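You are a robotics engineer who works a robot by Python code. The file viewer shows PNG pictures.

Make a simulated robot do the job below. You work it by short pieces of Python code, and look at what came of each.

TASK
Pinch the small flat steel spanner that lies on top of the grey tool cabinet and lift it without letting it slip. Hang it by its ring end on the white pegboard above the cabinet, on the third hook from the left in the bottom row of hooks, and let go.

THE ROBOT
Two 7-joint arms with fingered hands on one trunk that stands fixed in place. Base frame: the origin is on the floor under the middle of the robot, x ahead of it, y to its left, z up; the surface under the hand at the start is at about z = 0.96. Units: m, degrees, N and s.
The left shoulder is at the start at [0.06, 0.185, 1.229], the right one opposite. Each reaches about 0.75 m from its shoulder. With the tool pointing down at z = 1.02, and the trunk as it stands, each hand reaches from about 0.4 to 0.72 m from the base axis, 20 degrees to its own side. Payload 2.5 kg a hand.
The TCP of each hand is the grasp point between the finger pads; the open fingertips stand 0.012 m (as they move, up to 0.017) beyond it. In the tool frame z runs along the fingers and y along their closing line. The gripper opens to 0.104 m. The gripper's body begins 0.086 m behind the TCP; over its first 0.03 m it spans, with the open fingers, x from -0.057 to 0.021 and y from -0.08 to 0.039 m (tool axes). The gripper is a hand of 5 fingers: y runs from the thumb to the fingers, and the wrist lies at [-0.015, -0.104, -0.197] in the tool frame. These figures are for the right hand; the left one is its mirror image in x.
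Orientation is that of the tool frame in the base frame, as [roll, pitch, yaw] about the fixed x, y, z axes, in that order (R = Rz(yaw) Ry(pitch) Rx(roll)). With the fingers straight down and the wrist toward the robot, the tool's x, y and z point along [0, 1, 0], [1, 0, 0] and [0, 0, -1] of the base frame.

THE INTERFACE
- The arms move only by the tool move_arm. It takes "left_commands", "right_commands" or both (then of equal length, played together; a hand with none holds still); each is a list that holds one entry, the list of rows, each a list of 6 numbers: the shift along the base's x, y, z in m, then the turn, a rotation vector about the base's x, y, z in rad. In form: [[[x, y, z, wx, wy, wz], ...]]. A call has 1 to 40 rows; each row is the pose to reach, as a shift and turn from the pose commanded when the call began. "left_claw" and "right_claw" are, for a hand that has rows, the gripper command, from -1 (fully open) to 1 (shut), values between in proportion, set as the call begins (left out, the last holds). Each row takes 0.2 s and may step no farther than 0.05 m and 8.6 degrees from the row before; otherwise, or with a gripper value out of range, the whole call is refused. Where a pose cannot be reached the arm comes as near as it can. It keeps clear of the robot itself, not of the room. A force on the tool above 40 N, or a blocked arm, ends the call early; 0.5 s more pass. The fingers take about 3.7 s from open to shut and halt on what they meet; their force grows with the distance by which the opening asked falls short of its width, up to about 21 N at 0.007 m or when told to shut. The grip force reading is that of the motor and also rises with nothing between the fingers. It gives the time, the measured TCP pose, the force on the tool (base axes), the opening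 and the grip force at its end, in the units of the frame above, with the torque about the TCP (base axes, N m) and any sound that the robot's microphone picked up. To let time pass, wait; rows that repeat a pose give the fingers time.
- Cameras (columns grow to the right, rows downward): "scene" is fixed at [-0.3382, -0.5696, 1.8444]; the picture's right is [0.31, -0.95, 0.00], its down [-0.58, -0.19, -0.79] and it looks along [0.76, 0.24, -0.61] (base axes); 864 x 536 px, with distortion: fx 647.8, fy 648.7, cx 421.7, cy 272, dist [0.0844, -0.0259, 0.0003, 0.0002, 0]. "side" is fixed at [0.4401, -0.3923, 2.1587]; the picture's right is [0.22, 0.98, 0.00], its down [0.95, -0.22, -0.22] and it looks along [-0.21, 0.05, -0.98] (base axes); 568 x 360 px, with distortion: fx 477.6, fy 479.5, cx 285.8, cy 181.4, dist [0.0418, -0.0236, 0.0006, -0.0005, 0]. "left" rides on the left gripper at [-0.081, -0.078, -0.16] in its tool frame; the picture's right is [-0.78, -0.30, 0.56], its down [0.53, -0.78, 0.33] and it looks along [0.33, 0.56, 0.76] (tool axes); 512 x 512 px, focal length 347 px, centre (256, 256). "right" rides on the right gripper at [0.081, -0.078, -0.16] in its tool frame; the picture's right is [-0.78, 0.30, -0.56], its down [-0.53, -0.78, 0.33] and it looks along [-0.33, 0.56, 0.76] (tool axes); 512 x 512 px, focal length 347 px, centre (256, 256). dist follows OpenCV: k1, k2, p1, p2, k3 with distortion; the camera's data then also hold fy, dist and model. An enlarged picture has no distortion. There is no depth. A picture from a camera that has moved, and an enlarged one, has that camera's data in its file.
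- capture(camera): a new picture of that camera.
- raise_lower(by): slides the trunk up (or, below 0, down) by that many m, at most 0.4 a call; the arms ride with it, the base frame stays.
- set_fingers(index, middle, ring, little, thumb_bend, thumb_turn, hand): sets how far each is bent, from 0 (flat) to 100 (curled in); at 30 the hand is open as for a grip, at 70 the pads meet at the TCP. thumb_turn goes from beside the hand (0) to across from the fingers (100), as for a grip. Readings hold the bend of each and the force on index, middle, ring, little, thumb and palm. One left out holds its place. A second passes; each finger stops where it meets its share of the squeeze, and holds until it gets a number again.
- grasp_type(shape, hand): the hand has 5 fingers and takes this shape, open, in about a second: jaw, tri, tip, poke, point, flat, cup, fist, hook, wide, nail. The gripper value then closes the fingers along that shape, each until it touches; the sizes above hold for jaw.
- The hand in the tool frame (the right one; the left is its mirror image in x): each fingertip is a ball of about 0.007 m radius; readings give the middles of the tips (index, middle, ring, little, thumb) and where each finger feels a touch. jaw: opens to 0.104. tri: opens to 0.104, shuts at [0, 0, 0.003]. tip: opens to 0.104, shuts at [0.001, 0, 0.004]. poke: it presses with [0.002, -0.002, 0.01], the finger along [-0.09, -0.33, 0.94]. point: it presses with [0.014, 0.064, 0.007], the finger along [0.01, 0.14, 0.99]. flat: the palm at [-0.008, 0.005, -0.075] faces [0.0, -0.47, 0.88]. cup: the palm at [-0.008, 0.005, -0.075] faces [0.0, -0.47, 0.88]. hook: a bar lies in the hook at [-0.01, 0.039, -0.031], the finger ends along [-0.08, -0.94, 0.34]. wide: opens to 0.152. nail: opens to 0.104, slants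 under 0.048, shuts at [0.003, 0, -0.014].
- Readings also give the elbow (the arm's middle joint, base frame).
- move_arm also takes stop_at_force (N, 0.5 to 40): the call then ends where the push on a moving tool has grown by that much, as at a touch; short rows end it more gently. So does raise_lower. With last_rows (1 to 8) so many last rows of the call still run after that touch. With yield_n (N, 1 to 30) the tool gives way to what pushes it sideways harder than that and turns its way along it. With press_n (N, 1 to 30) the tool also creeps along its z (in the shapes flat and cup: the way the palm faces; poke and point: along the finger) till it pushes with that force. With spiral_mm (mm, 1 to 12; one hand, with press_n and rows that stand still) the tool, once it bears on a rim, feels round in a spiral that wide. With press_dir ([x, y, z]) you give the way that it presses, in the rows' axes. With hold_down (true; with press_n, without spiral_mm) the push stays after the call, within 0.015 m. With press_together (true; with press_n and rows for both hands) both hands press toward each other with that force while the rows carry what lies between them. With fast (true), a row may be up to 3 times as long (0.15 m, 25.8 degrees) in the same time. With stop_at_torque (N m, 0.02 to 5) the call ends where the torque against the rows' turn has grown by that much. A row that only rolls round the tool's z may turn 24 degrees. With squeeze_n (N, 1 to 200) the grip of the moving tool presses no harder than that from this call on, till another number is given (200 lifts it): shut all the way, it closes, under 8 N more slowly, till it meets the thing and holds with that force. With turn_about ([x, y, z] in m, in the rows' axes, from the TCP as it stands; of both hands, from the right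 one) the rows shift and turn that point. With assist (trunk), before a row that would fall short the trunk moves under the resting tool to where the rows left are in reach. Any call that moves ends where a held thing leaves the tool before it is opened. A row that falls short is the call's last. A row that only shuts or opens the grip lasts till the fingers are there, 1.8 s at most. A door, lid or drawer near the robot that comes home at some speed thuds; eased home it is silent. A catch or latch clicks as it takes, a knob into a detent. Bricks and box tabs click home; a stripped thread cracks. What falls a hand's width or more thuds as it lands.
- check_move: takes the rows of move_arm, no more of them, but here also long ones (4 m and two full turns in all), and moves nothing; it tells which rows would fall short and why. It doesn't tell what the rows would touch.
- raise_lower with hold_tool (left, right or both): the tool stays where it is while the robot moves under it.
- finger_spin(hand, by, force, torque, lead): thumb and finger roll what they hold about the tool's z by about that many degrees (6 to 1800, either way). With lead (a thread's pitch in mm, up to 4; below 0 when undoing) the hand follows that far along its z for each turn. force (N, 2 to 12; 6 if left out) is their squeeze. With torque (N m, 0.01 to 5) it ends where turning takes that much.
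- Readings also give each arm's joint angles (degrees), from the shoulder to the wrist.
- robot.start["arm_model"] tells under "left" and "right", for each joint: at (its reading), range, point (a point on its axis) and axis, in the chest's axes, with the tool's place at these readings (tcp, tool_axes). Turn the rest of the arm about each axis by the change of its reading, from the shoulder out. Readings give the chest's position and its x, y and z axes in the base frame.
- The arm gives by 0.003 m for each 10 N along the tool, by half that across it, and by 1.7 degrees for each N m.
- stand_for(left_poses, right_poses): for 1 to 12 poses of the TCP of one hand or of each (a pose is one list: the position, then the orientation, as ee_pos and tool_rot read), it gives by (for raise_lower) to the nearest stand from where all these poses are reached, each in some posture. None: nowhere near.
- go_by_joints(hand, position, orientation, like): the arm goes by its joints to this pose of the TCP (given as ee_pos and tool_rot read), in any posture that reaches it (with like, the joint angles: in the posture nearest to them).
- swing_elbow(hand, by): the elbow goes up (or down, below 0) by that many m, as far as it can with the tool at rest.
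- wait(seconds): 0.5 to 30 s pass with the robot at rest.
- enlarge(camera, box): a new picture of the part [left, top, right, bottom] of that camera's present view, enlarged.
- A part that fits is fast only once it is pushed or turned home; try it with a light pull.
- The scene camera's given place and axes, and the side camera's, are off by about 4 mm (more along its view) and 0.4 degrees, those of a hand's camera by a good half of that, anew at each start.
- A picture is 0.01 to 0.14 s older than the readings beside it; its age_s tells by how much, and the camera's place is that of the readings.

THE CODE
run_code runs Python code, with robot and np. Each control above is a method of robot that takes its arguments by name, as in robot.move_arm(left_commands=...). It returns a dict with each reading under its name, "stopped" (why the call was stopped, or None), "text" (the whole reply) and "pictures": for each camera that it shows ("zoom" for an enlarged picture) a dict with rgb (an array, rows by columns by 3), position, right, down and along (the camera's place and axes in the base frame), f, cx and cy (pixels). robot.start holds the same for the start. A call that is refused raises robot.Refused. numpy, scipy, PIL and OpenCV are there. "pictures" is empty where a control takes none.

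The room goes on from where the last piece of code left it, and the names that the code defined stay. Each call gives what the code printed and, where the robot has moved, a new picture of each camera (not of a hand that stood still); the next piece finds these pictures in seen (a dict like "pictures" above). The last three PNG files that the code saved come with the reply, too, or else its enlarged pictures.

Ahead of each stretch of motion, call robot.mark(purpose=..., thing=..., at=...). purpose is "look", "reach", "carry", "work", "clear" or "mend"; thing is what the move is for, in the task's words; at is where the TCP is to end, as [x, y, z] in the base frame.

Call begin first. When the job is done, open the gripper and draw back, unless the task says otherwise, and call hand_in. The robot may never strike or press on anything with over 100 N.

Request:
begin()

```text
The code runs in /workdir/runs/start0.
time: 0.0
left_ee_pos: [0.2643, -0.022, 1.4729]
left_tool_rot: [-179.9, 0.0, 90.0]
left_ft_force: [0.3, -0.7, -0.1]
left_wrist_torque: [-0.01, 0.0, -0.02]
left_opening: 0.1037
left_gripper_force: 0.0
left_shape: jaw
left_bend: [30.0, 30.0, 30.0, 30.0, 30.0, 97.0]
left_finger forces: [0.0, 0.0, 0.1, 0.0, 0.1, 0.1]
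left_fingertips: [[-0.0054, 0.058, 0.0032], [0.011, 0.0592, 0.0043], [0.0271, 0.0596, -0.0002], [0.0427, 0.057, -0.0189], [0.0003, -0.0592, 0.0018]]
left_joint angles: [167.6, 1.8, -90.1, 50.7, 122.9, -115.2, 56.4]
left_elbow: [0.1183, 0.175, 1.4913]
right_ee_pos: [0.2494, -0.2908, 1.4737]
right_tool_rot: [-179.9, -0.2, 90.0]
right_ft_force: [-0.6, -0.3, 0.9]
right_wrist_torque: [0.02, -0.01, 0.0]
right_opening: 0.1039
right_gripper_force: 0.1
right_shape: jaw
right_bend: [30.0, 30.0, 30.0, 30.0, 30.0, 97.0]
right_finger forces: [0.0, 0.0, 0.1, 0.0, 0.1, 0.0]
right_fingertips: [[0.0059, 0.0577, 0.0033], [-0.0109, 0.0592, 0.004], [-0.0281, 0.0594, 0.0003], [-0.0428, 0.057, -0.0191], [-0.0002, -0.059, 0.0021]]
right_joint angles: [13.7, 142.6, 39.9, 64.4, 132.9, -111.4, 12.2]
right_elbow: [0.0225, -0.3396, 1.4471]
trunk travel left (down, up): [-0.784, 0.066]
chest position: [0.0015, -0.0022, 1.2296]
chest axes: [[1.0, 0.0, -0.0014], [0.0, 1.0, 0.0016], [0.0014, -0.0016, 1.0]]
at 0 s; pictures: scene, right, left, side
```

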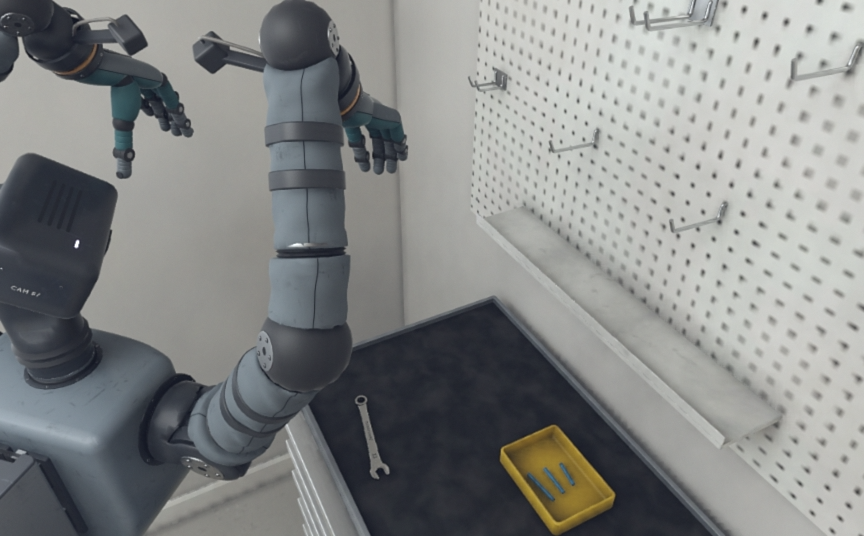

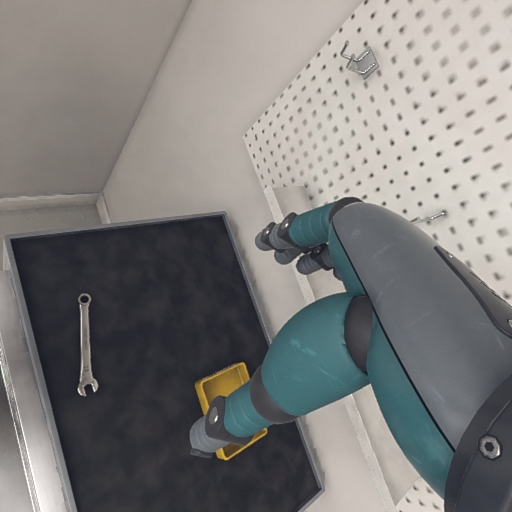

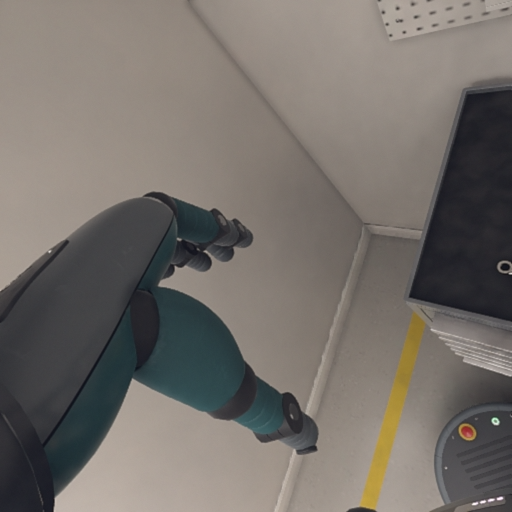

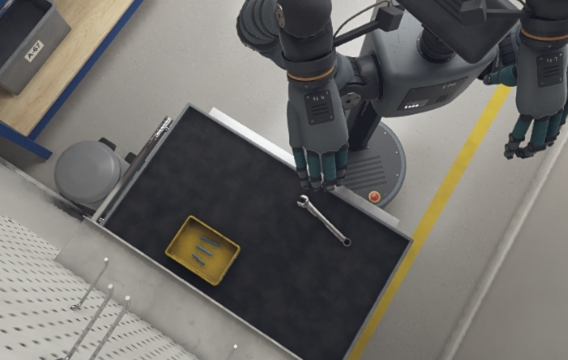

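```python
import numpy as np, cv2
from PIL import Image
print(robot.start.keys())
for k,v in robot.start['pictures'].items():
    print(k,{a:b for a,b in v.items() if a!='rgb'})
print(robot.start['arm_model'])
for k,v in robot.start['pictures'].items():
    Image.fromarray(v['rgb']).save(f'start_{k}.png')
z=robot.enlarge(camera='scene',box=[450,0,864,300])
print(z.keys(), {a:b for a,b in z['pictures']['zoom'].items() if a!='rgb'})
Image.fromarray(z['pictures']['zoom']['rgb']).save('z1.png')
z2=robot.enlarge(camera='side',box=[0,200,284,360])
Image.fromarray(z2['pictures']['zoom']['rgb']).save('z2.png')
z3=robot.enlarge(camera='right',box=[256,0,512,256])
Image.fromarray(z3['pictures']['zoom']['rgb']).save('z3.png')
```

```text
dict_keys(['stopped', 'text', 'time', 'left_ee_pos', 'left_tool_rot', 'left_ft_force', 'left_wrist_torque', 'left_opening', 'left_gripper_force', 'left_shape', 'left_bend', 'left_finger forces', 'left_fingertips', 'left_joint angles', 'left_elbow', 'right_ee_pos', 'right_tool_rot', 'right_ft_force', 'right_wrist_torque', 'right_opening', 'right_gripper_force', 'right_shape', 'right_bend', 'right_finger forces', 'right_fingertips', 'right_joint angles', 'right_elbow', 'trunk travel left (down, up)', 'chest position', 'chest axes', 'pictures', 'arm_model'])
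scene {'position': array([-0.3382, -0.5696,  1.8444]), 'right': array([ 0.3061, -0.952 ,  0.    ]), 'down': array([-0.5783, -0.1859, -0.7944]), 'along': array([ 0.7562,  0.2431, -0.6074]), 'f': 647.8, 'cx': 421.7, 'cy': 272.0, 'fy': 648.7, 'dist': array([ 0.0844, -0.0259,  0.0003,  0.0002,  0.    ]), 'model': 'radial', 'age_s': 0.05}
right {'position': array([ 0.1704, -0.2106,  1.6329]), 'right': array([ 0.2966, -0.7772,  0.5549]), 'down': array([-0.7771, -0.5342, -0.3327]), 'along': array([ 0.5551, -0.3325, -0.7624]), 'f': 346.6, 'cx': 256.0, 'cy': 256.0, 'age_s': 0.036}
left {'position': array([ 0.186 , -0.1029,  1.6332]), 'right': array([-0.2958, -0.7767, -0.556 ]), 'down': array([-0.7783,  0.5335, -0.3312]), 'along': array([ 0.5539,  0.3348, -0.7624]), 'f': 346.6, 'cx': 256.0, 'cy': 256.0, 'age_s': 0.032}
side {'position': array([ 0.4401, -0.3923,  2.1587]), 'right': array([0.2213, 0.9752, 0.    ]), 'down': array([ 0.9524, -0.2161, -0.2151]), 'along': array([-0.2098,  0.0476, -0.9766]), 'f': 477.6, 'cx': 285.8, 'cy': 181.4, 'fy': 479.5, 'dist': array([ 0.0418, -0.0236,  0.0006, -0.0005,  0.    ]), 'model': 'radial', 'age_s': 0.036}
{'left': {'at': [167.58, 1.84, -90.15, 50.74, 122.89, -115.18, 56.43], 'range': [[-66.0, 170.0], [-23.0, 147.0], [-147.0, 147.0], [2.0, 144.0], [-164.0, 164.0], [-115.0, 115.0], [-172.0, 172.0]], 'point': [[0.0583, 0.1267, -0.0002], [0.0583, 0.1869, -0.0003], [0.0756, 0.1897, 0.0788], [0.1162, 0.1761, 0.264], [0.131, 0.1278, 0.3312], [0.1557, -0.0027, 0.4427], [0.1889, -0.0028, 0.3988]], 'axis': [[0.0, -1.0, 0.0016], [-0.9769, 0.0003, 0.2138], [-0.2136, -0.0337, -0.9763], [0.9769, 0.0023, -0.2138], [-0.1425, 0.7525, -0.643], [-0.6644, -0.5542, -0.5014], [-0.6033, 0.0017, 0.7975]], 'slides': [False, False, False, False, False, False, False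], 'tcp': [0.2605, -0.0181, 0.2457], 'tool_axes': [[-0.0002, 1.0, -0.0023], [1.0, 0.0002, 0.0018], [0.0018, -0.0023, -1.0]]}, 'right': {'at': [13.74, 142.56, 39.92, 64.39, 132.88, -111.42, 12.18], 'range': [[-66.0, 170.0], [-23.0, 147.0], [-147.0, 147.0], [2.0, 144.0], [-164.0, 164.0], [-115.0, 115.0], [-172.0, 172.0]], 'point': [[0.0583, -0.1229, 0.0002], [0.0583, -0.1831, 0.0003], [0.0429, -0.2322, 0.0629], [0.0201, -0.3367, 0.22], [0.0523, -0.3358, 0.2976], [0.14, -0.3015, 0.4432], [0.1732, -0.3016, 0.3993]], 'axis': [[0.0, -1.0, 0.0016], [-0.9711, -0.0004, -0.2388], [-0.1896, -0.6067, 0.772], [-0.7345, 0.6094, 0.2985], [0.5056, 0.198, 0.8397], [0.1682, -0.9773, 0.1292], [0.6031, -0.0017, -0.7977]], 'slides': [False, False, False, False, False, False, False], 'tcp': [0.2448, -0.2869, 0.2461], 'tool_axes': [[0.0001, 1.0, -0.0021], [1.0, -0.0001, 0.0016], [0.0016, -0.0021, -1.0]]}}
dict_keys(['stopped', 'text', '1.82 times; it has an f, cx and cy of its own', 'pictures']) {'position': array([-0.3382, -0.5696,  1.8444]), 'right': array([ 0.3061, -0.952 ,  0.    ]), 'down': array([-0.5783, -0.1859, -0.7944]), 'along': array([ 0.7562,  0.2431, -0.6074]), 'f': 1176.6, 'cx': 78.1, 'cy': 486.7, 'age_s': 0.05}
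at 0 s; pictures: z1.png, z2.png, z3.png
```

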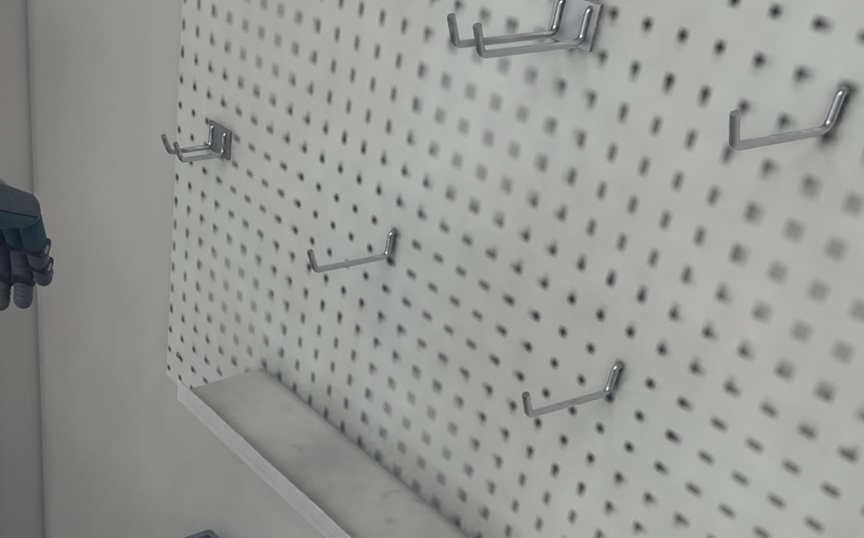

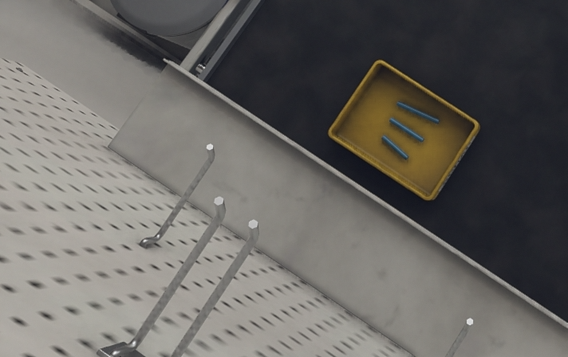

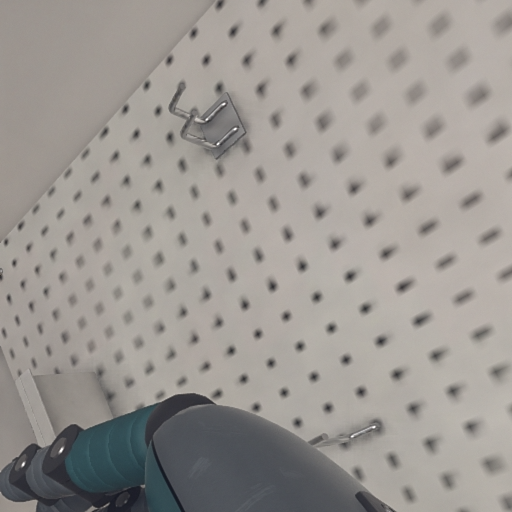

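```python
P0=robot.start['pictures']
def ray(p,uv):
    u,v=uv
    fy=p.get('fy',p['f'])
    if 'dist' in p:
        K=np.array([[p['f'],0,p['cx']],[0,fy,p['cy']],[0,0,1]])
        x,y=cv2.undistortPoints(np.array([[[u,v]]],float),K,np.array(p['dist'],float))[0,0]
    else:
        x,y=(u-p['cx'])/p['f'],(v-p['cy'])/fy
    d=np.array(p['along'])+x*np.array(p['right'])+y*np.array(p['down'])
    return np.array(p['position'],float),d/np.linalg.norm(d)
def tri(*obs):
    A=np.zeros((3,3));b=np.zeros(3);R=[]
    for p,uv in obs:
        o,d=ray(p,uv);M=np.eye(3)-np.outer(d,d);A+=M;b+=M@o;R.append((o,M))
    X=np.linalg.solve(A,b)
    return X,[round(float(np.linalg.norm(M@(X-o))),4) for o,M in R]
def onz(p,uv,z):
    o,d=ray(p,uv);return o+d*(z-o[2])/d[2]
def onplane(p,uv,q,n):
    o,d=ray(p,uv);return o+d*((q-o)@n)/(d@n)
def proj(p,X):
    X=np.array(X,float)-p['position']
    c=np.array([X@p['right'],X@p['down'],X@p['along']])
    x,y=c[0]/c[2],c[1]/c[2]
    if 'dist' in p:
        k1,k2,p1,p2,k3=p['dist'];r2=x*x+y*y;s=1+k1*r2+k2*r2*r2+k3*r2**3
        x,y=x*s+2*p1*x*y+p2*(r2+2*x*x),y*s+p1*(r2+2*y*y)+2*p2*x*y
    return np.array([p['f']*x+p['cx'],p.get('fy',p['f'])*y+p['cy']])
def zoom(cam,box,name=None):
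    p=robot.enlarge(camera=cam,box=box)['pictures']['zoom']
    if name: Image.fromarray(p['rgb']).save(name)
    return p
np.set_printoptions(precision=4,suppress=True)
Z1=z['pictures']['zoom'];Z2=z2['pictures']['zoom'];Z3=z3['pictures']['zoom']
print('hook3 tip',tri((Z1,(526,394)),(Z2,(210,147))))
print('hook3 tip alt',tri((Z1,(526,394)),(Z2,(470,321))))
print('hook2 tip',tri((Z1,(311,251)),(Z2,(470,321))))
print('hook2 root',tri((Z1,(393,231)),(Z3,(380,426))))
print('hook1 tip',tri((Z1,(165,135)),(Z3,(182,85))))
print('up single tip',tri((Z1,(734,112)),(Z2,(210,147))))
print('up double tip',tri((Z1,(478,24)),(Z2,(219,201))))
print('up double tip',tri((Z1,(451,15)),(Z2,(253,224))))
print('ring',tri((P0['scene'],(361,400)),(P0['side'],(347,242)),(P0['right'],(84.5,299))))
print('open',tri((P0['scene'],(379,470)),(P0['side'],(303,202)),(P0['right'],(88,386))))
a=zoom('scene',[320,385,420,490],'a.png')
b=zoom('side',[280,185,370,255],'b.png')
c=zoom('right',[25,280,150,405],'c.png')
```

```text
hook3 tip (array([ 0.3414, -0.6447,  1.4403]), [0.0025, 0.0025])
hook3 tip alt (array([ 0.5094, -0.5801,  1.3336]), [0.0863, 0.0863])
hook2 tip (array([ 0.5036, -0.4835,  1.4391]), [0.0032, 0.0032])
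hook2 root (array([ 0.5617, -0.5426,  1.4355]), [0.0027, 0.0027])
hook1 tip (array([ 0.7261, -0.3141,  1.4289]), [0.0017, 0.0017])
up single tip (array([ 0.3555, -0.6519,  1.6035]), [0.0631, 0.0631])
up double tip (array([ 0.3981, -0.5727,  1.644 ]), [0.0019, 0.0019])
up double tip (array([ 0.4135, -0.557 ,  1.6437]), [0.0016, 0.0016])
ring (array([ 0.3676, -0.2224,  0.9622]), [0.0069, 0.0031, 0.0042])
open (array([ 0.2439, -0.3048,  0.959 ]), [0.0059, 0.0019, 0.0048])
at 0 s; pictures: a.png, b.png, c.png
```

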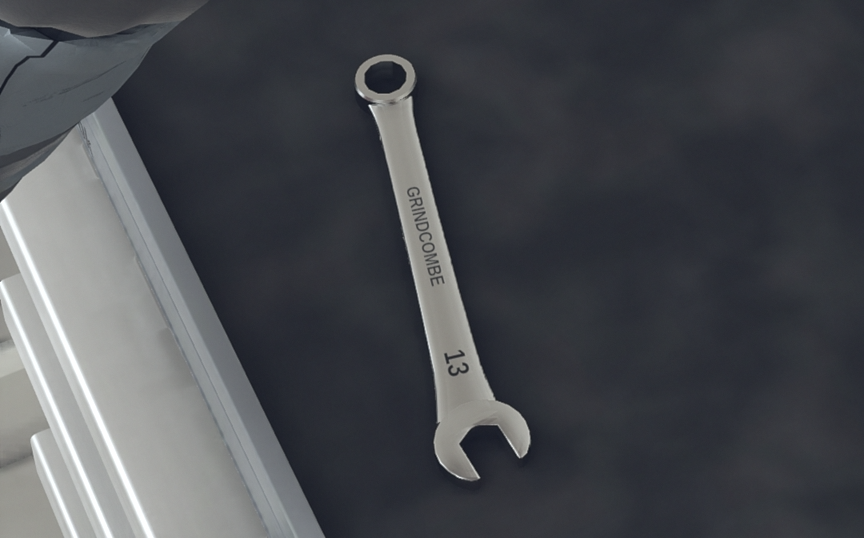

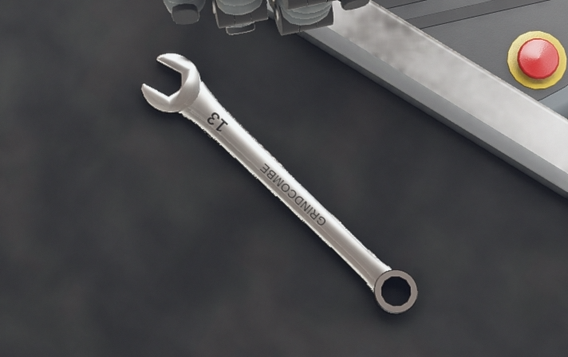

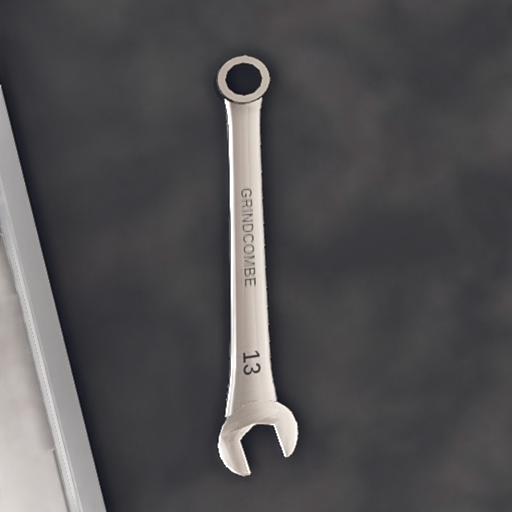

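```python
h1=zoom('scene',[650,185,745,245],'h1.png')
h2=zoom('side',[40,245,150,315],'h2.png')
l1=zoom('left',[462,243,512,293],'l1.png')
for p in (h1,h2,l1,a,b,c): print(p['f'],p['cx'],p['cy'],p['rgb'].shape)
```

```text
5857.5 -2022.8 777.3 (538, 864, 3)
2453.5 1255.1 -321.8 (357, 568, 3)
3549.2 -2109.4 133.1 (512, 512, 3)
3369.2 699.7 -584.3 (538, 864, 3)
2450.7 83.0 -18.3 (357, 568, 3)
1419.7 946.2 -98.3 (512, 512, 3)
at 0 s; pictures: h1.png, h2.png, l1.png
```

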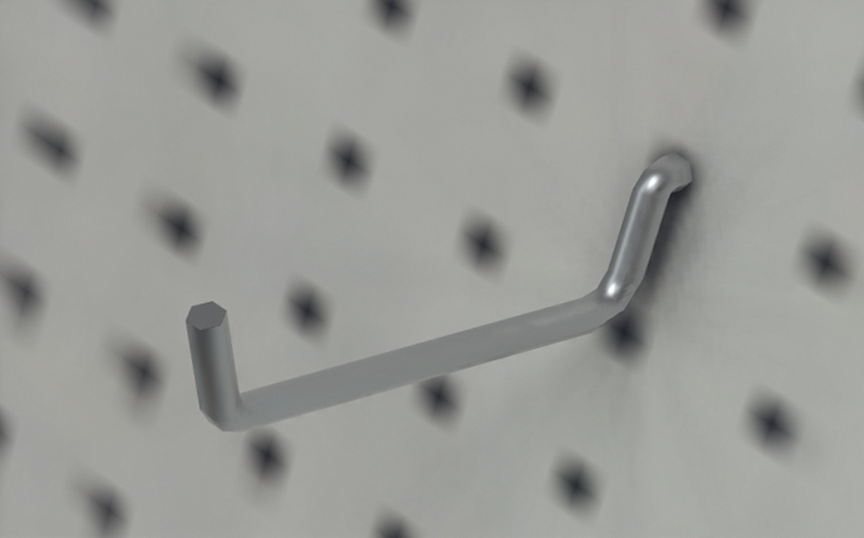

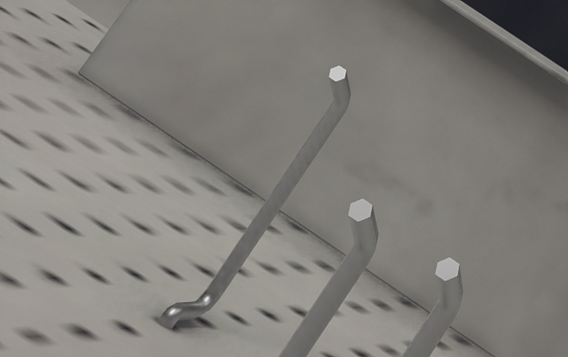

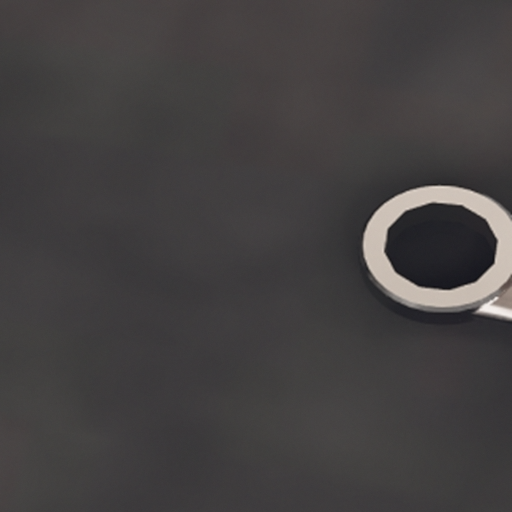

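```python
T=tri((h1,(206.5,315)),(h2,(337.5,73)));B=tri((h1,(224,414)),(h2,(341,102)));Rr=tri((h1,(612,303)),(h2,(207,302)));Tp=tri((h1,(655,180)),(h2,(172,313)))
print(T,B,Rr,Tp)
print(T[0]-B[0],B[0]-Rr[0])
print('wire',41/5857.5*((T[0]-h1['position'])@h1['along']),18/2453.5*((T[0]-h2['position'])@h2['along']))
print('ring',tri((a,(385.5,76)),(b,(396,291)),(c,(243.5,78)),(l1,(441,246))))
print('ring hands',tri((c,(243.5,78)),(l1,(441,246))))
# candidate features
F={'cab_far':tri((P0['scene'],(494,296)),(P0['right'],(226,212)),(P0['left'],(463,88)))[0],
   'cab_near':tri((P0['side'],(413,239)),(P0['right'],(4,235)),(P0['left'],(405,300)))[0],
   'cab_r':tri((P0['side'],(101,227)),(P0['right'],(324,490)))[0],
   'tray':tri((P0['scene'],(501,449)),(P0['right'],(195,382)),(P0['side'],(240,246)))[0],
   'hook1':np.array([0.7261,-0.3141,1.4289]),'hook2':np.array([0.5036,-0.4835,1.4391]),
   'estop':tri((P0['side'],(374,196)),(P0['left'],(467,432)))[0],
   'boardc':tri((P0['scene'],(471,208)),(P0['right'],(243,137)),(P0['left'],(389,41)))[0]}
print(F)
ZZ={}
def zat(cam,X,half,pics=None):
    p=(pics or P0)[cam];u,v=proj(p,X);H,W=p['rgb'].shape[:2]
    if (X-p['position'])@p['along']<0 or not(0<=u<W and 0<=v<H): return None
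    hw=half*W/H
    l=int(np.clip(u-hw,0,W-2*hw));t=int(np.clip(v-half,0,H-2*half))
    return zoom(cam,[l,t,int(l+2*hw),int(t+2*half)])
def tile(p,X,S=240,label=''):
    u,v=proj(p,X);l=int(u-S/2);t=int(v-S/2)
    im=np.array(Image.fromarray(p['rgb']).crop((l,t,l+S,t+S)))
    cv2.putText(im,label,(2,12),0,0.4,(255,0,0),1)
    return im,(l,t)
rows=[];OFF={}
for n,X in F.items():
    r=[]
    for cam in ['scene','side','right','left']:
        p=zat(cam,X,40)
        if p is None: r.append(np.zeros((240,240,3),np.uint8));continue
        ZZ[n,cam]=p;im,o=tile(p,X,label=n+' '+cam);OFF[n,cam]=o;r.append(im)
    rows.append(np.hstack(r))
Image.fromarray(np.vstack(rows[:4])).save('m1.png');Image.fromarray(np.vstack(rows[4:])).save('m2.png')
```

```text
(array([ 0.3412, -0.6447,  1.4405]), [0.0024, 0.0024]) (array([ 0.3475, -0.6509,  1.4228]), [0.0022, 0.0022]) (array([ 0.3956, -0.6995,  1.4195]), [0.0031, 0.0031]) (array([ 0.3975, -0.701 ,  1.438 ]), [0.0022, 0.0022])
[-0.0062  0.0062  0.0177] [-0.0481  0.0486  0.0033]
wire 0.005185619593223137 0.0052095698681925255
ring (array([ 0.3676, -0.2221,  0.962 ]), [0.0073, 0.0026, 0.0041, 0.0011])
ring hands (array([ 0.3637, -0.2195,  0.9695]), [0.0015, 0.0015])
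{'cab_far': array([ 0.7334, -0.3864,  0.9526]), 'cab_near': array([ 0.3956, -0.058 ,  0.9664]), 'cab_r': array([ 0.2215, -0.772 ,  1.0566]), 'tray': array([ 0.3219, -0.4803,  0.9798]), 'hook1': array([ 0.7261, -0.3141,  1.4289]), 'hook2': array([ 0.5036, -0.4835,  1.4391]), 'estop': array([0.1619, 0.0465, 0.2057]), 'boardc': array([ 0.8176, -0.3059,  1.1064])}
at 0 s; pictures: m1.png, m2.png
```

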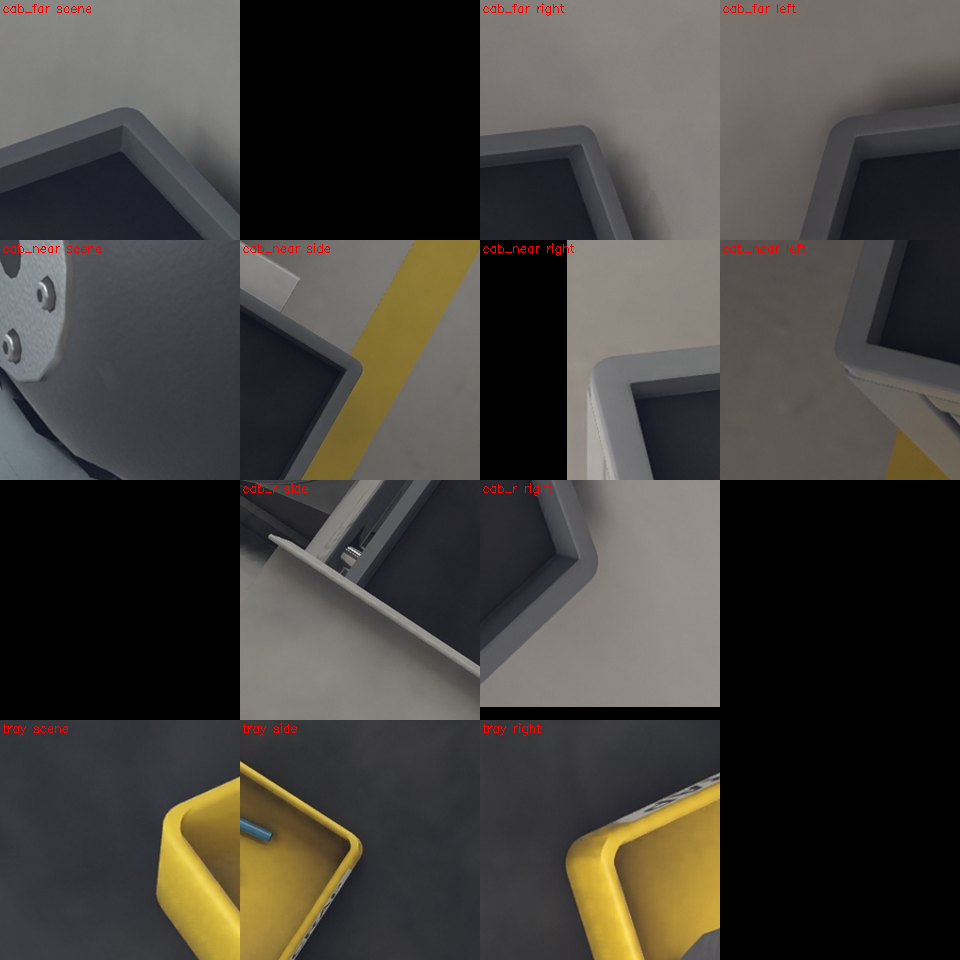

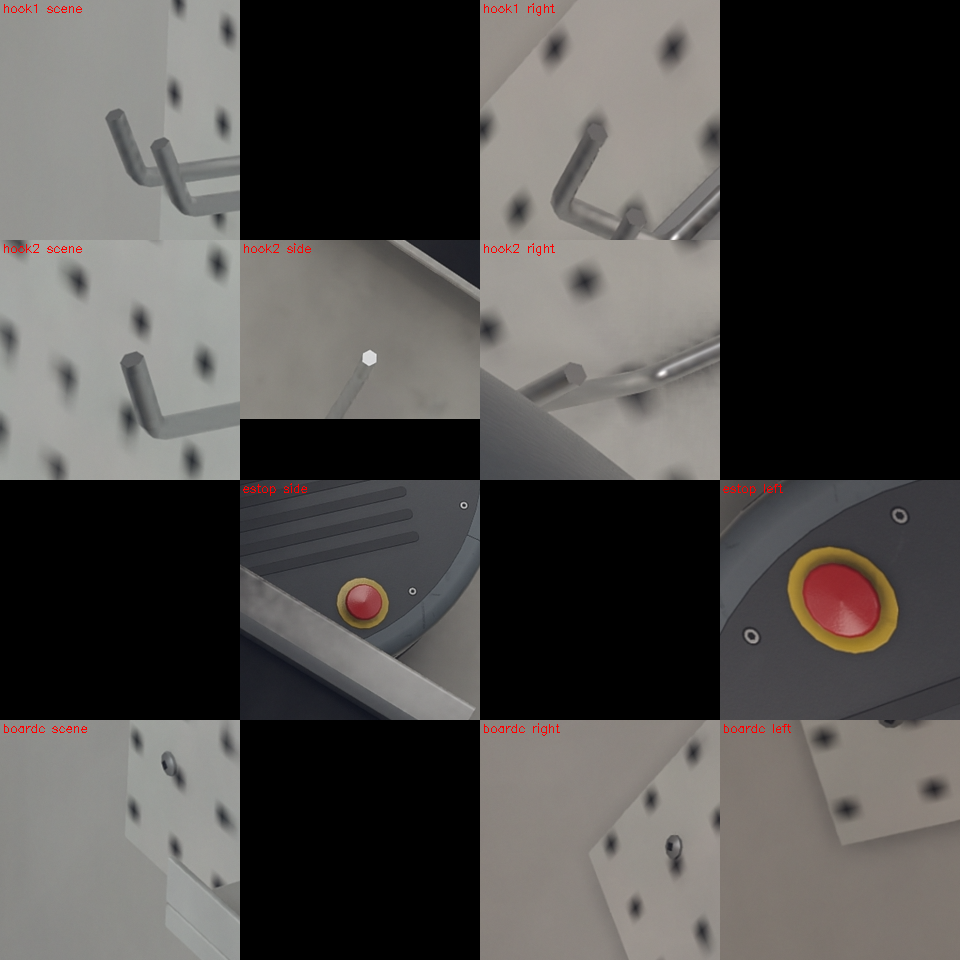

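```python
from scipy.spatial.transform import Rotation as Rot
from scipy.optimize import least_squares
CAMS=['scene','side','right','left']
OBS=[]
def ob(n,cam,u,v,name=None):
    o=OFF[n,cam];OBS.append((name or n,cam,ZZ[n,cam],(u%240+o[0],v%240+o[1])))
ob('cab_far','scene',121,152);ob('cab_far','right',569,158);ob('cab_far','left',861,161)
ob('cab_far','scene',124,125,'cft');ob('cab_far','right',581,139,'cft');ob('cab_far','left',857,137,'cft')
ob('cab_near','side',346,370);ob('cab_near','right',631,384);ob('cab_near','left',866,343)
ob('hook1','scene',115,115);ob('hook1','right',597,132)
ob('hook1','scene',160,144,'h1b');ob('hook1','right',636,217,'h1b')
ob('hook2','scene',132,359);ob('hook2','side',369.5,358);ob('hook2','right',575,374)
ob('estop','side',412.5,591);ob('estop','left',751.5,636)
ob('estop','side',464,505,'es2');ob('estop','left',899.5,515,'es2')
ob('boardc','scene',125,836);ob('boardc','right',589,853);ob('boardc','left',842,845)
ob('boardc','scene',133.5,809,'bh');ob('boardc','right',611,845,'bh');ob('boardc','left',847,808,'bh')
OBS=[o for o in OBS if o[0] not in('estop','es2')]
ob('estop','side',364,602);ob('estop','left',842,601)
OBS+=[('ring','scene',a,(385.5,76)),('ring','side',b,(396,291)),('ring','right',c,(243.5,78)),('ring','left',l1,(441,246)),
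      ('T','scene',h1,(206.5,315)),('T','side',h2,(337.5,73)),('B','scene',h1,(224,414)),('B','side',h2,(341,102)),('R','scene',h1,(612,303)),('R','side',h2,(207,302)),
      ('n13','scene',a,(456,363)),('n13','side',b,(217,122)),('n13','right',c,(251,363)),
      ('j1','scene',a,(478,476)),('j1','side',b,(158,58)),('j1','right',c,(249,473)),
      ('j2','scene',a,(520,456)),('j2','side',b,(143,85)),('j2','right',c,(286,456)),
      ('u1','scene',Z1,(478,25)),('u1','side',h2,(360.5,210)),('u2','scene',Z1,(451,16)),('u2','side',h2,(447,269))]
def corr(p,x):
    q=dict(p);M=np.array([p['right'],p['down'],p['along']]).T
    U,_,Vt=np.linalg.svd(M);M=U@Vt
    q['position']=p['position']+M@x[:3]
    M2=M@Rot.from_rotvec(x[3:6]).as_matrix()
    q['right'],q['down'],q['along']=M2.T
    return q
def BA(OBS,KNOWN=[],extra=None):
    names=sorted({o[0] for o in OBS})
    X0=[tri(*[(o[2],o[3]) for o in OBS if o[0]==n])[0] for n in names]
    def res(x):
        r=[]
        for i,cn in enumerate(CAMS):
            s=(0.003,0.003,0.005,0.005,0.005,0.005) if i<2 else (0.0016,0.0016,0.002,0.003,0.003,0.003)
            r+=list(x[6*i:6*i+6]/s)
        pts={n:x[24+3*j:27+3*j] for j,n in enumerate(names)}
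        for n,cn,p,uv in OBS:
            i=CAMS.index(cn)
            r+=list((proj(corr(p,x[6*i:6*i+6]),pts[n])-uv)/1.2)
        for X,cn,p,uv,s in KNOWN:
            i=CAMS.index(cn)
            r+=list((proj(corr(p,x[6*i:6*i+6]),X)-uv)/s)
        if extra: r+=extra(pts)
        return np.array(r)
    s=least_squares(res,np.r_[np.zeros(24),np.ravel(X0)],x_scale=0.001)
    C=np.linalg.inv(s.jac.T@s.jac);sd=np.sqrt(np.diag(C))
    CX={cn:s.x[6*i:6*i+6] for i,cn in enumerate(CAMS)}
    PT={n:s.x[24+3*j:27+3*j] for j,n in enumerate(names)}
    print('cost',s.cost,'max',np.abs(s.fun[24:]).max())
    for cn in CAMS: print(cn,CX[cn])
    for j,n in enumerate(names): print(n,PT[n],sd[24+3*j:27+3*j])
    return CX,PT
CX,PT=BA(OBS)
```

```text
cost 18.95839213419144 max 2.909536656698227
scene [-0.0005  0.0017 -0.0022  0.0007 -0.007   0.0044]
side [ 0.0015 -0.0012 -0.0001  0.0009 -0.0018  0.002 ]
right [ 0.0009 -0.0016 -0.0008  0.0006  0.0012 -0.003 ]
left [ 0.0015  0.0003  0.0007  0.0008 -0.0002  0.0028]
B [ 0.3448 -0.6482  1.4215] [0.0018 0.0025 0.0019]
R [ 0.3931 -0.6972  1.4182] [0.002  0.0028 0.002 ]
T [ 0.3386 -0.6423  1.4393] [0.0018 0.0025 0.0018]
bh [ 0.7954 -0.3051  1.1295] [0.0045 0.0019 0.0039]
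boardc [ 0.7994 -0.3019  1.1169] [0.0046 0.0019 0.004 ]
cab_far [ 0.7108 -0.381   0.9543] [0.004  0.0022 0.0049]
cab_near [ 0.397  -0.0666  0.9623] [0.0023 0.0019 0.0048]
cft [ 0.7125 -0.3808  0.9644] [0.004  0.0022 0.0048]
estop [0.1611 0.0474 0.2046] [0.0032 0.0044 0.0208]
h1b [ 0.6913 -0.326   1.4362] [0.0036 0.0016 0.0021]
hook1 [ 0.7071 -0.3104  1.4361] [0.0038 0.0016 0.0021]
hook2 [ 0.5017 -0.4804  1.438 ] [0.0022 0.0019 0.0019]
j1 [ 0.2272 -0.3069  0.9629] [0.0018 0.0018 0.0043]
j2 [ 0.2382 -0.3166  0.9621] [0.0018 0.0018 0.0043]
n13 [ 0.2644 -0.2854  0.9622] [0.0018 0.0018 0.0043]
ring [ 0.365  -0.2204  0.9658] [0.0021 0.0017 0.0043]
u1 [ 0.3958 -0.5708  1.6425] [0.0018 0.0021 0.0016]
u2 [ 0.4115 -0.5553  1.6422] [0.0019 0.0021 0.0016]
at 0 s; pictures: none, as the robot has not moved
```

```python
def C(p,cam): return corr(p,CX[cam])
ring=PT['ring'];n13=PT['n13']
ax=ring-n13;ax[2]=0;ax/=np.linalg.norm(ax);pe=np.cross([0,0,-1],ax)
print(ax,pe,np.degrees(np.arctan2(ax[1],ax[0])))
def ortho(p,o,e1,e2,r1,r2,res=0.0002):
    s=np.arange(r1[0],r1[1],res);t=np.arange(r2[0],r2[1],res)
    S,Tt=np.meshgrid(s,t);X=o+S[...,None]*e1+Tt[...,None]*e2-p['position']
    zc=X@p['along'];u=p['f']*(X@p['right'])/zc+p['cx'];v=p['f']*(X@p['down'])/zc+p['cy']
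    return cv2.remap(p['rgb'],u.astype(np.float32),v.astype(np.float32),cv2.INTER_LINEAR),s,t
o=ring.copy();o[2]=0.9622
ims=[ortho(C(p,cn),o,ax,pe,(-0.175,0.02),(-0.022,0.022)) for p,cn in((a,'scene'),(b,'side'),(c,'right'))]
Image.fromarray(np.vstack([i[0] for i in ims])).save('o.png')
im,s,t=ims[2];m=im.mean(2)>110
for ss in np.arange(-0.165,0.015,0.01):
    j=np.argmin(abs(s-ss));w=np.where(m[:,j])[0]
    if len(w): print(round(ss,3),round(t[w[0]],4),round(t[w[-1]],4))
mm=cv2.morphologyEx(m.astype(np.uint8),cv2.MORPH_CLOSE,np.ones((11,11)))>0
for th in [(0.0055,0.004,0.008),(0.0055,0.003,0.009),(0.005,0.005,0.005)]:
    tk=np.where(s<-0.134,th[0],np.where(s>-0.0105,th[2],th[1]))
    w=mm.sum(0)*tk;print((w*s).sum()/w.sum(),w.sum()*4e-8*7850)
def eul(R): return Rot.from_matrix(R).as_euler('xyz',degrees=True)
def Rm(e): return Rot.from_euler('xyz',e,degrees=True).as_matrix()
Rg=np.array([ax,pe,[0,0,-1]]).T
G=o-0.08*ax
nb=PT['R']-PT['B'];nb[2]=0;nb/=np.linalg.norm(nb);print('into board',nb)
up=np.array([0,0,1.])
def Rh(t):
    t=np.radians(t);zz=nb*np.cos(t)-up*np.sin(t);xx=up*np.cos(t)+nb*np.sin(t)
    return np.array([xx,np.cross(zz,xx),zz]).T
poses=[list(G)+list(eul(Rg))]
print(poses, robot.stand_for(right_poses=poses)['text'])
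for t_ in (0,20,35,50):
    R=Rh(t_);pp=[list(X-0.08*R[:,0])+list(eul(R)) for X in (PT['T'],PT['B']+0.03*nb)]
    print(t_,np.array(pp),robot.stand_for(right_poses=pp)['text'],robot.stand_for(right_poses=pp+poses)['text'])
```

```text
[0.8398 0.5428 0.    ] [ 0.5428 -0.8398  0.    ] 32.877151842320984
-0.155 -0.0122 0.0158
-0.145 -0.0122 0.016
-0.135 -0.0096 0.009
-0.125 -0.0082 0.0076
-0.115 -0.0078 0.0072
-0.105 -0.0074 0.007
-0.095 -0.0072 0.0066
-0.085 -0.007 0.0064
-0.075 -0.0068 0.0064
-0.065 -0.0066 0.0062
-0.055 -0.0066 0.0062
-0.045 -0.0064 0.0062
-0.035 -0.0064 0.006
-0.025 -0.0064 0.006
-0.015 -0.0068 0.0064
-0.005 -0.0084 0.009
0.005 -0.009 0.0096
-0.08169428951715944 0.08799504600000001
-0.08116441530180492 0.07618833200000001
-0.08351881293233317 0.09464431000000004
into board [ 0.7014 -0.7128  0.    ]
[[np.float64(0.2977652363324716), np.float64(-0.2637857538963016), np.float64(0.9622), np.float64(180.0), np.float64(0.0), np.float64(32.87715184232099)]] by: -0.2
solution.py:74: UserWarning: Gimbal lock detected. Setting third angle to zero since it is not possible to uniquely determine all angles.
0 [[  0.3386  -0.6423   1.3593 134.5399 -90.       0.    ]
 [  0.3659  -0.6696   1.3415 134.5399 -90.       0.    ]] by: 0.0 by: -0.2
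20 [[  0.3195  -0.6228   1.3641 180.     -70.     -45.4601]
 [  0.3467  -0.6501   1.3463 180.     -70.     -45.4601]] by: 0.0 by: None
35 [[  0.3065  -0.6096   1.3738 180.     -55.     -45.4601]
 [  0.3337  -0.6369   1.356  180.     -55.     -45.4601]] by: 0.0 by: None
50 [[  0.2957  -0.5986   1.3879 180.     -40.     -45.4601]
 [  0.3229  -0.6259   1.3701 180.     -40.     -45.4601]] by: 0.0 by: None
at 0 s; pictures: scene, side, o.png
```

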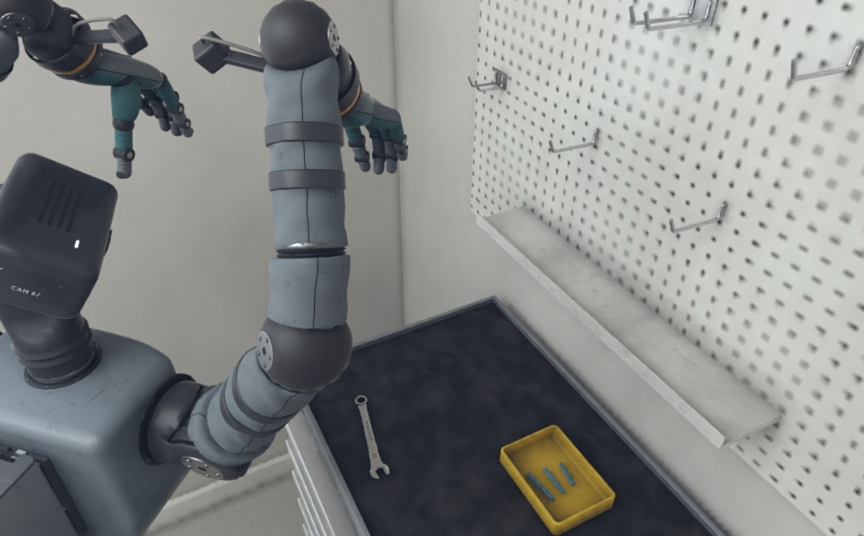

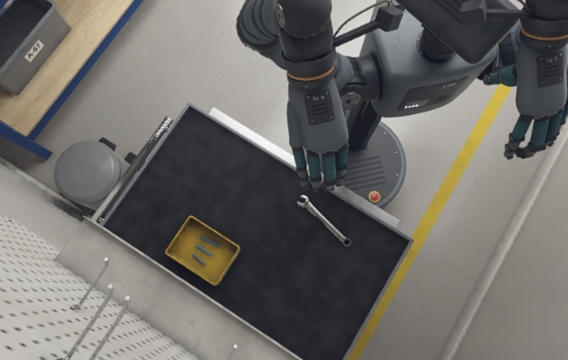

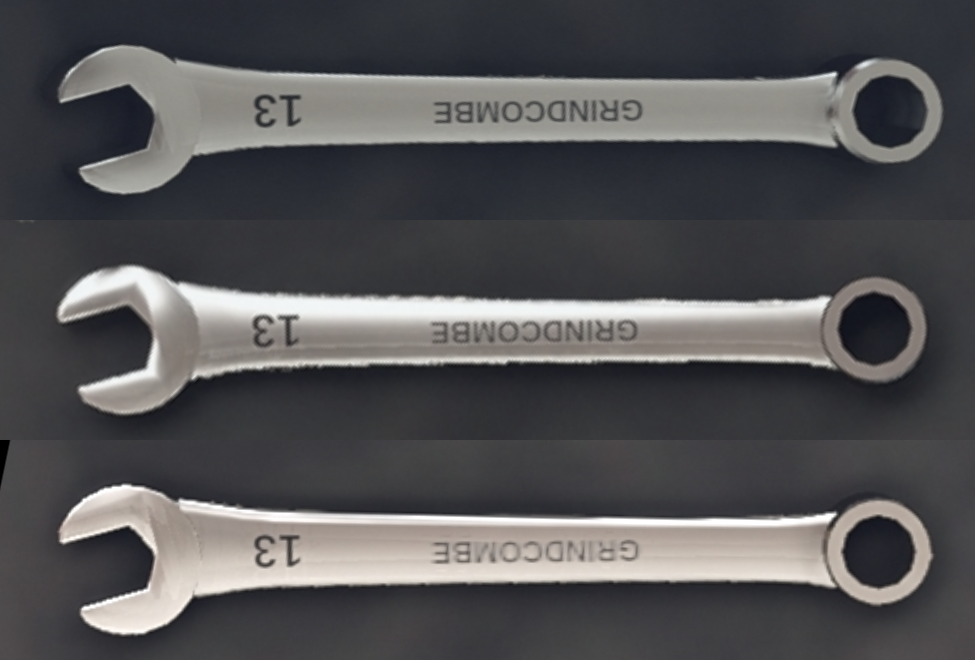

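```python
import warnings;warnings.filterwarnings('ignore')
AM=robot.start['arm_model']['right']
q0=np.array(AM['at']);LIM=np.array(AM['range']);PTS=np.array(AM['point']);AXS=np.array(AM['axis']);AXS/=np.linalg.norm(AXS,axis=1)[:,None]
CH0=np.array(robot.start['chest position']);CHR=np.array(robot.start['chest axes']).T
def rodr(a,t):
    K=np.array([[0,-a[2],a[1]],[a[2],0,-a[0]],[-a[1],a[0],0]]);return np.eye(3)+np.sin(t)*K+(1-np.cos(t))*K@K
def FK(q,dz=0,full=False):
    R=np.eye(3);t=np.zeros(3);ps=[];axs=[]
    for i in range(7):
        ps.append(R@PTS[i]+t);axs.append(R@AXS[i])
        Ri=rodr(AXS[i],np.radians(q[i]-q0[i]));t=t+R@(PTS[i]-Ri@PTS[i]);R=R@Ri
    ch=CH0+[0,0,dz]
    p=CHR@(R@np.array(AM['tcp'])+t)+ch;Rt=CHR@R@np.array(AM['tool_axes']).T
    if full: return p,Rt,np.array(ps)@CHR.T+ch,np.array(axs)@CHR.T
    return p,Rt
print(FK(q0))
def IK(p,R,dz,qi,w=0.0):
    def f(q):
        pp,RR=FK(q,dz);return np.r_[pp-p,0.2*Rot.from_matrix(RR@R.T).as_rotvec(),w*np.radians(q-qi)]
    def J(q):
        pp,RR,ps,axs=FK(q,dz,True)
        return np.vstack([np.cross(axs,pp-ps).T,0.2*axs.T,w*np.eye(7)])*np.pi/180
    s=least_squares(f,np.clip(qi,LIM[:,0]+.1,LIM[:,1]-.1),J,bounds=(LIM[:,0],LIM[:,1]),max_nfev=60)
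    return s.x,np.linalg.norm(s.fun[:6])
rng=np.random.default_rng(0)
Rg2=Rg@np.diag([-1,-1,1])
for nm,R in(('A',Rg),('B',Rg2)):
  for dz in (0.06,0,-0.1,-0.2,-0.3):
    sols=[IK(G,R,dz,rng.uniform(LIM[:,0],LIM[:,1])) for _ in range(25)]
    ok=[s for s in sols if s[1]<0.002]
    print(nm,dz,len(ok),round(min(s[1] for s in sols),4))
    for s in ok[:6]:
        ps=FK(s[0],dz,True)[2];print('   ',np.round(s[0]),'elbow',ps[3].round(3),'wrist',ps[5].round(3))
```

```text
(array([ 0.2466, -0.2895,  1.4749]), array([[ 0.0001,  1.    ,  0.0002],
       [ 1.    , -0.0001, -0.0005],
       [-0.0005,  0.0002, -1.    ]]))
A 0.06 10 0.0
    [ -12.   24.  -12.  141.  164.  113. -112.] elbow [ 0.028 -0.293  1.043] wrist [ 0.228 -0.184  1.159]
    [-66. 145.  18. 141.  43. -77. 172.] elbow [ 0.272 -0.337  1.363] wrist [ 0.23  -0.186  1.161]
    [  26.   64.  -62.  141. -160.  112.  -58.] elbow [ 0.129 -0.419  1.172] wrist [ 0.228 -0.184  1.159]
    [  36.   65.  -72.  141. -157.  110.  -54.] elbow [ 0.14  -0.423  1.187] wrist [ 0.228 -0.184  1.159]
    [  65.   66. -103.  141. -150.  104.  -42.] elbow [ 0.174 -0.424  1.23 ] wrist [ 0.228 -0.184  1.159]
    [  49.   66.  -86.  141.   26. -107.  132.] elbow [ 0.156 -0.425  1.207] wrist [ 0.228 -0.184  1.159]
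A 0 0 0.0133
A -0.1 0 0.0196
A -0.2 15 0.0
    [ 147.   65. -111.  141.  -82.  115.  -58.] elbow [ 0.138 -0.422  1.135] wrist [ 0.228 -0.184  1.159]
    [ 154.   64. -119.  141.  -81.  111.  -58.] elbow [ 0.128 -0.419  1.147] wrist [ 0.228 -0.184  1.159]
    [ -0. 131.  31. 141. -76.  91. -63.] elbow [ 0.077 -0.384  1.213] wrist [ 0.228 -0.184  1.159]
    [  7. 141.  21. 141. -73.  79. -66.] elbow [ 0.053 -0.35   1.244] wrist [ 0.228 -0.184  1.159]
    [-12. 122.  45. 141. -79. 103. -60.] elbow [ 0.106 -0.408  1.177] wrist [ 0.228 -0.184  1.159]
    [  9. 146.  17. 141. -71.  74. -67.] elbow [ 0.044 -0.333  1.256] wrist [ 0.228 -0.184  1.159]
A -0.3 8 0.0
    [ -2. 129.  49. 123. -69. 110. -76.] elbow [ 0.08  -0.387  1.11 ] wrist [ 0.228 -0.184  1.159]
    [ 15. 146.  25. 123. 120. -90.  95.] elbow [ 0.019 -0.331  1.154] wrist [ 0.228 -0.184  1.159]
    [  -9.  126.   58.  123.  109. -115.  107.] elbow [ 0.098 -0.395  1.097] wrist [ 0.228 -0.184  1.159]
    [   5.  133.   40.  123.  114. -104.  102.] elbow [ 0.06  -0.373  1.125] wrist [ 0.228 -0.184  1.159]
    [ -3. 128.  50. 123. -69. 110. -75.] elbow [ 0.082 -0.387  1.108] wrist [ 0.228 -0.184  1.159]
    [   0.  130.   46.  123.  112. -108.  104.] elbow [ 0.073 -0.382  1.115] wrist [ 0.228 -0.184  1.159]
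B 0.06 14 0.0
    [-65. 119.  26. 100. -38.  59.  58.] elbow [ 0.193 -0.417  1.331] wrist [ 0.367 -0.343  1.159]
    [ 85. -20. 112. 100.  84. 102. -24.] elbow [ 0.319 -0.113  1.259] wrist [ 0.367 -0.343  1.159]
    [  97.   70. -127.  100.  -53.   68.   68.] elbow [ 0.167 -0.434  1.291] wrist [ 0.367 -0.343  1.159]
    [  83.  -20.  110.  100.  -95. -103.  156.] elbow [ 0.317 -0.111  1.253] wrist [ 0.367 -0.343  1.159]
    [ 104.   68. -137.  100.  -49.   65.   66.] elbow [ 0.174 -0.431  1.302] wrist [ 0.367 -0.343  1.159]
    [-58. 136.   3. 100. -11.  51.  37.] elbow [ 0.236 -0.371  1.378] wrist [ 0.367 -0.343  1.159]
B 0 20 0.0
    [ 50.  75. -59. 105. -64.  90.  83.] elbow [ 0.132 -0.442  1.183] wrist [ 0.367 -0.343  1.159]
    [ 88. -23. 103. 105.  79. 111. -27.] elbow [ 0.316 -0.099  1.217] wrist [ 0.367 -0.343  1.159]
    [ 72.  77. -84. 105. -60.  85.  80.] elbow [ 0.137 -0.444  1.207] wrist [ 0.367 -0.343  1.159]
    [-48. 117.  19. 105. -37.  66.  63.] elbow [ 0.17  -0.422  1.302] wrist [ 0.367 -0.343  1.159]
    [-43. 136.  -1. 105. -13.  57.  42.] elbow [ 0.209 -0.371  1.358] wrist [ 0.367 -0.343  1.159]
    [  98.   76. -114.  105.  -55.   79.   77.] elbow [ 0.143 -0.443  1.233] wrist [ 0.367 -0.343  1.159]
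B -0.1 16 0.0
    [127. -14. 127. 106.  49.  95. -12.] elbow [ 0.279 -0.136  1.28 ] wrist [ 0.367 -0.343  1.159]
    [ 114.  -21.  111.  106. -122. -108.  159.] elbow [ 0.299 -0.107  1.228] wrist [ 0.367 -0.343  1.159]
    [-23. 136.  -2. 106. -15.  73.  53.] elbow [ 0.155 -0.374  1.299] wrist [ 0.367 -0.343  1.159]
    [ 52.  73. -37. 106. -58. 107.  97.] elbow [ 0.142 -0.439  1.084] wrist [ 0.367 -0.343  1.159]
    [108. -23. 104. 106.  61. 113. -25.] elbow [ 0.306 -0.099  1.203] wrist [ 0.367 -0.343  1.159]
    [ 139.   73. -142.  106.  -42.   88.   80.] elbow [ 0.132 -0.439  1.189] wrist [ 0.367 -0.343  1.159]
B -0.2 17 0.0
    [ 100.   73.  -75.  100.  138. -112.  -78.] elbow [ 0.155 -0.438  1.052] wrist [ 0.367 -0.343  1.159]
    [154.  -1. 143. 100.  27.  97.  13.] elbow [ 0.192 -0.191  1.266] wrist [ 0.367 -0.343  1.159]
    [-20. 118.  27. 100. -27.  97.  81.] elbow [ 0.123 -0.419  1.151] wrist [ 0.367 -0.343  1.159]
    [-12. 146.  -5. 100.  -4.  89.  52.] elbow [ 0.125 -0.338  1.243] wrist [ 0.367 -0.343  1.159]
    [ 111.   73.  -88.  100.  140. -109.  -81.] elbow [ 0.149 -0.438  1.065] wrist [ 0.367 -0.343  1.159]
    [114.  73. -91. 100. -40. 109.  99.] elbow [ 0.148 -0.438  1.068] wrist [ 0.367 -0.343  1.159]
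B -0.3 16 0.0
    [162.   0. 145.  85.  24. 115.  23.] elbow [ 0.158 -0.198  1.182] wrist [ 0.367 -0.343  1.159]
    [ -9. 142.   9.  85.  -5. 108.  67.] elbow [ 0.112 -0.349  1.139] wrist [ 0.367 -0.343  1.159]
    [ 150.   60. -124.   85.  156. -115.  -85.] elbow [ 0.144 -0.411  1.053] wrist [ 0.367 -0.343  1.159]
    [ -8. 147.   3.  85.  -1. 108.  61.] elbow [ 0.112 -0.332  1.151] wrist [ 0.367 -0.343  1.159]
    [ 151.   60. -125.   85.  -23.  115.   95.] elbow [ 0.143 -0.41   1.056] wrist [ 0.367 -0.343  1.159]
    [-10. 139.  13.  85.  -7. 108.  70.] elbow [ 0.113 -0.359  1.13 ] wrist [ 0.367 -0.343  1.159]
at 0 s; pictures: none, as the robot has not moved
```

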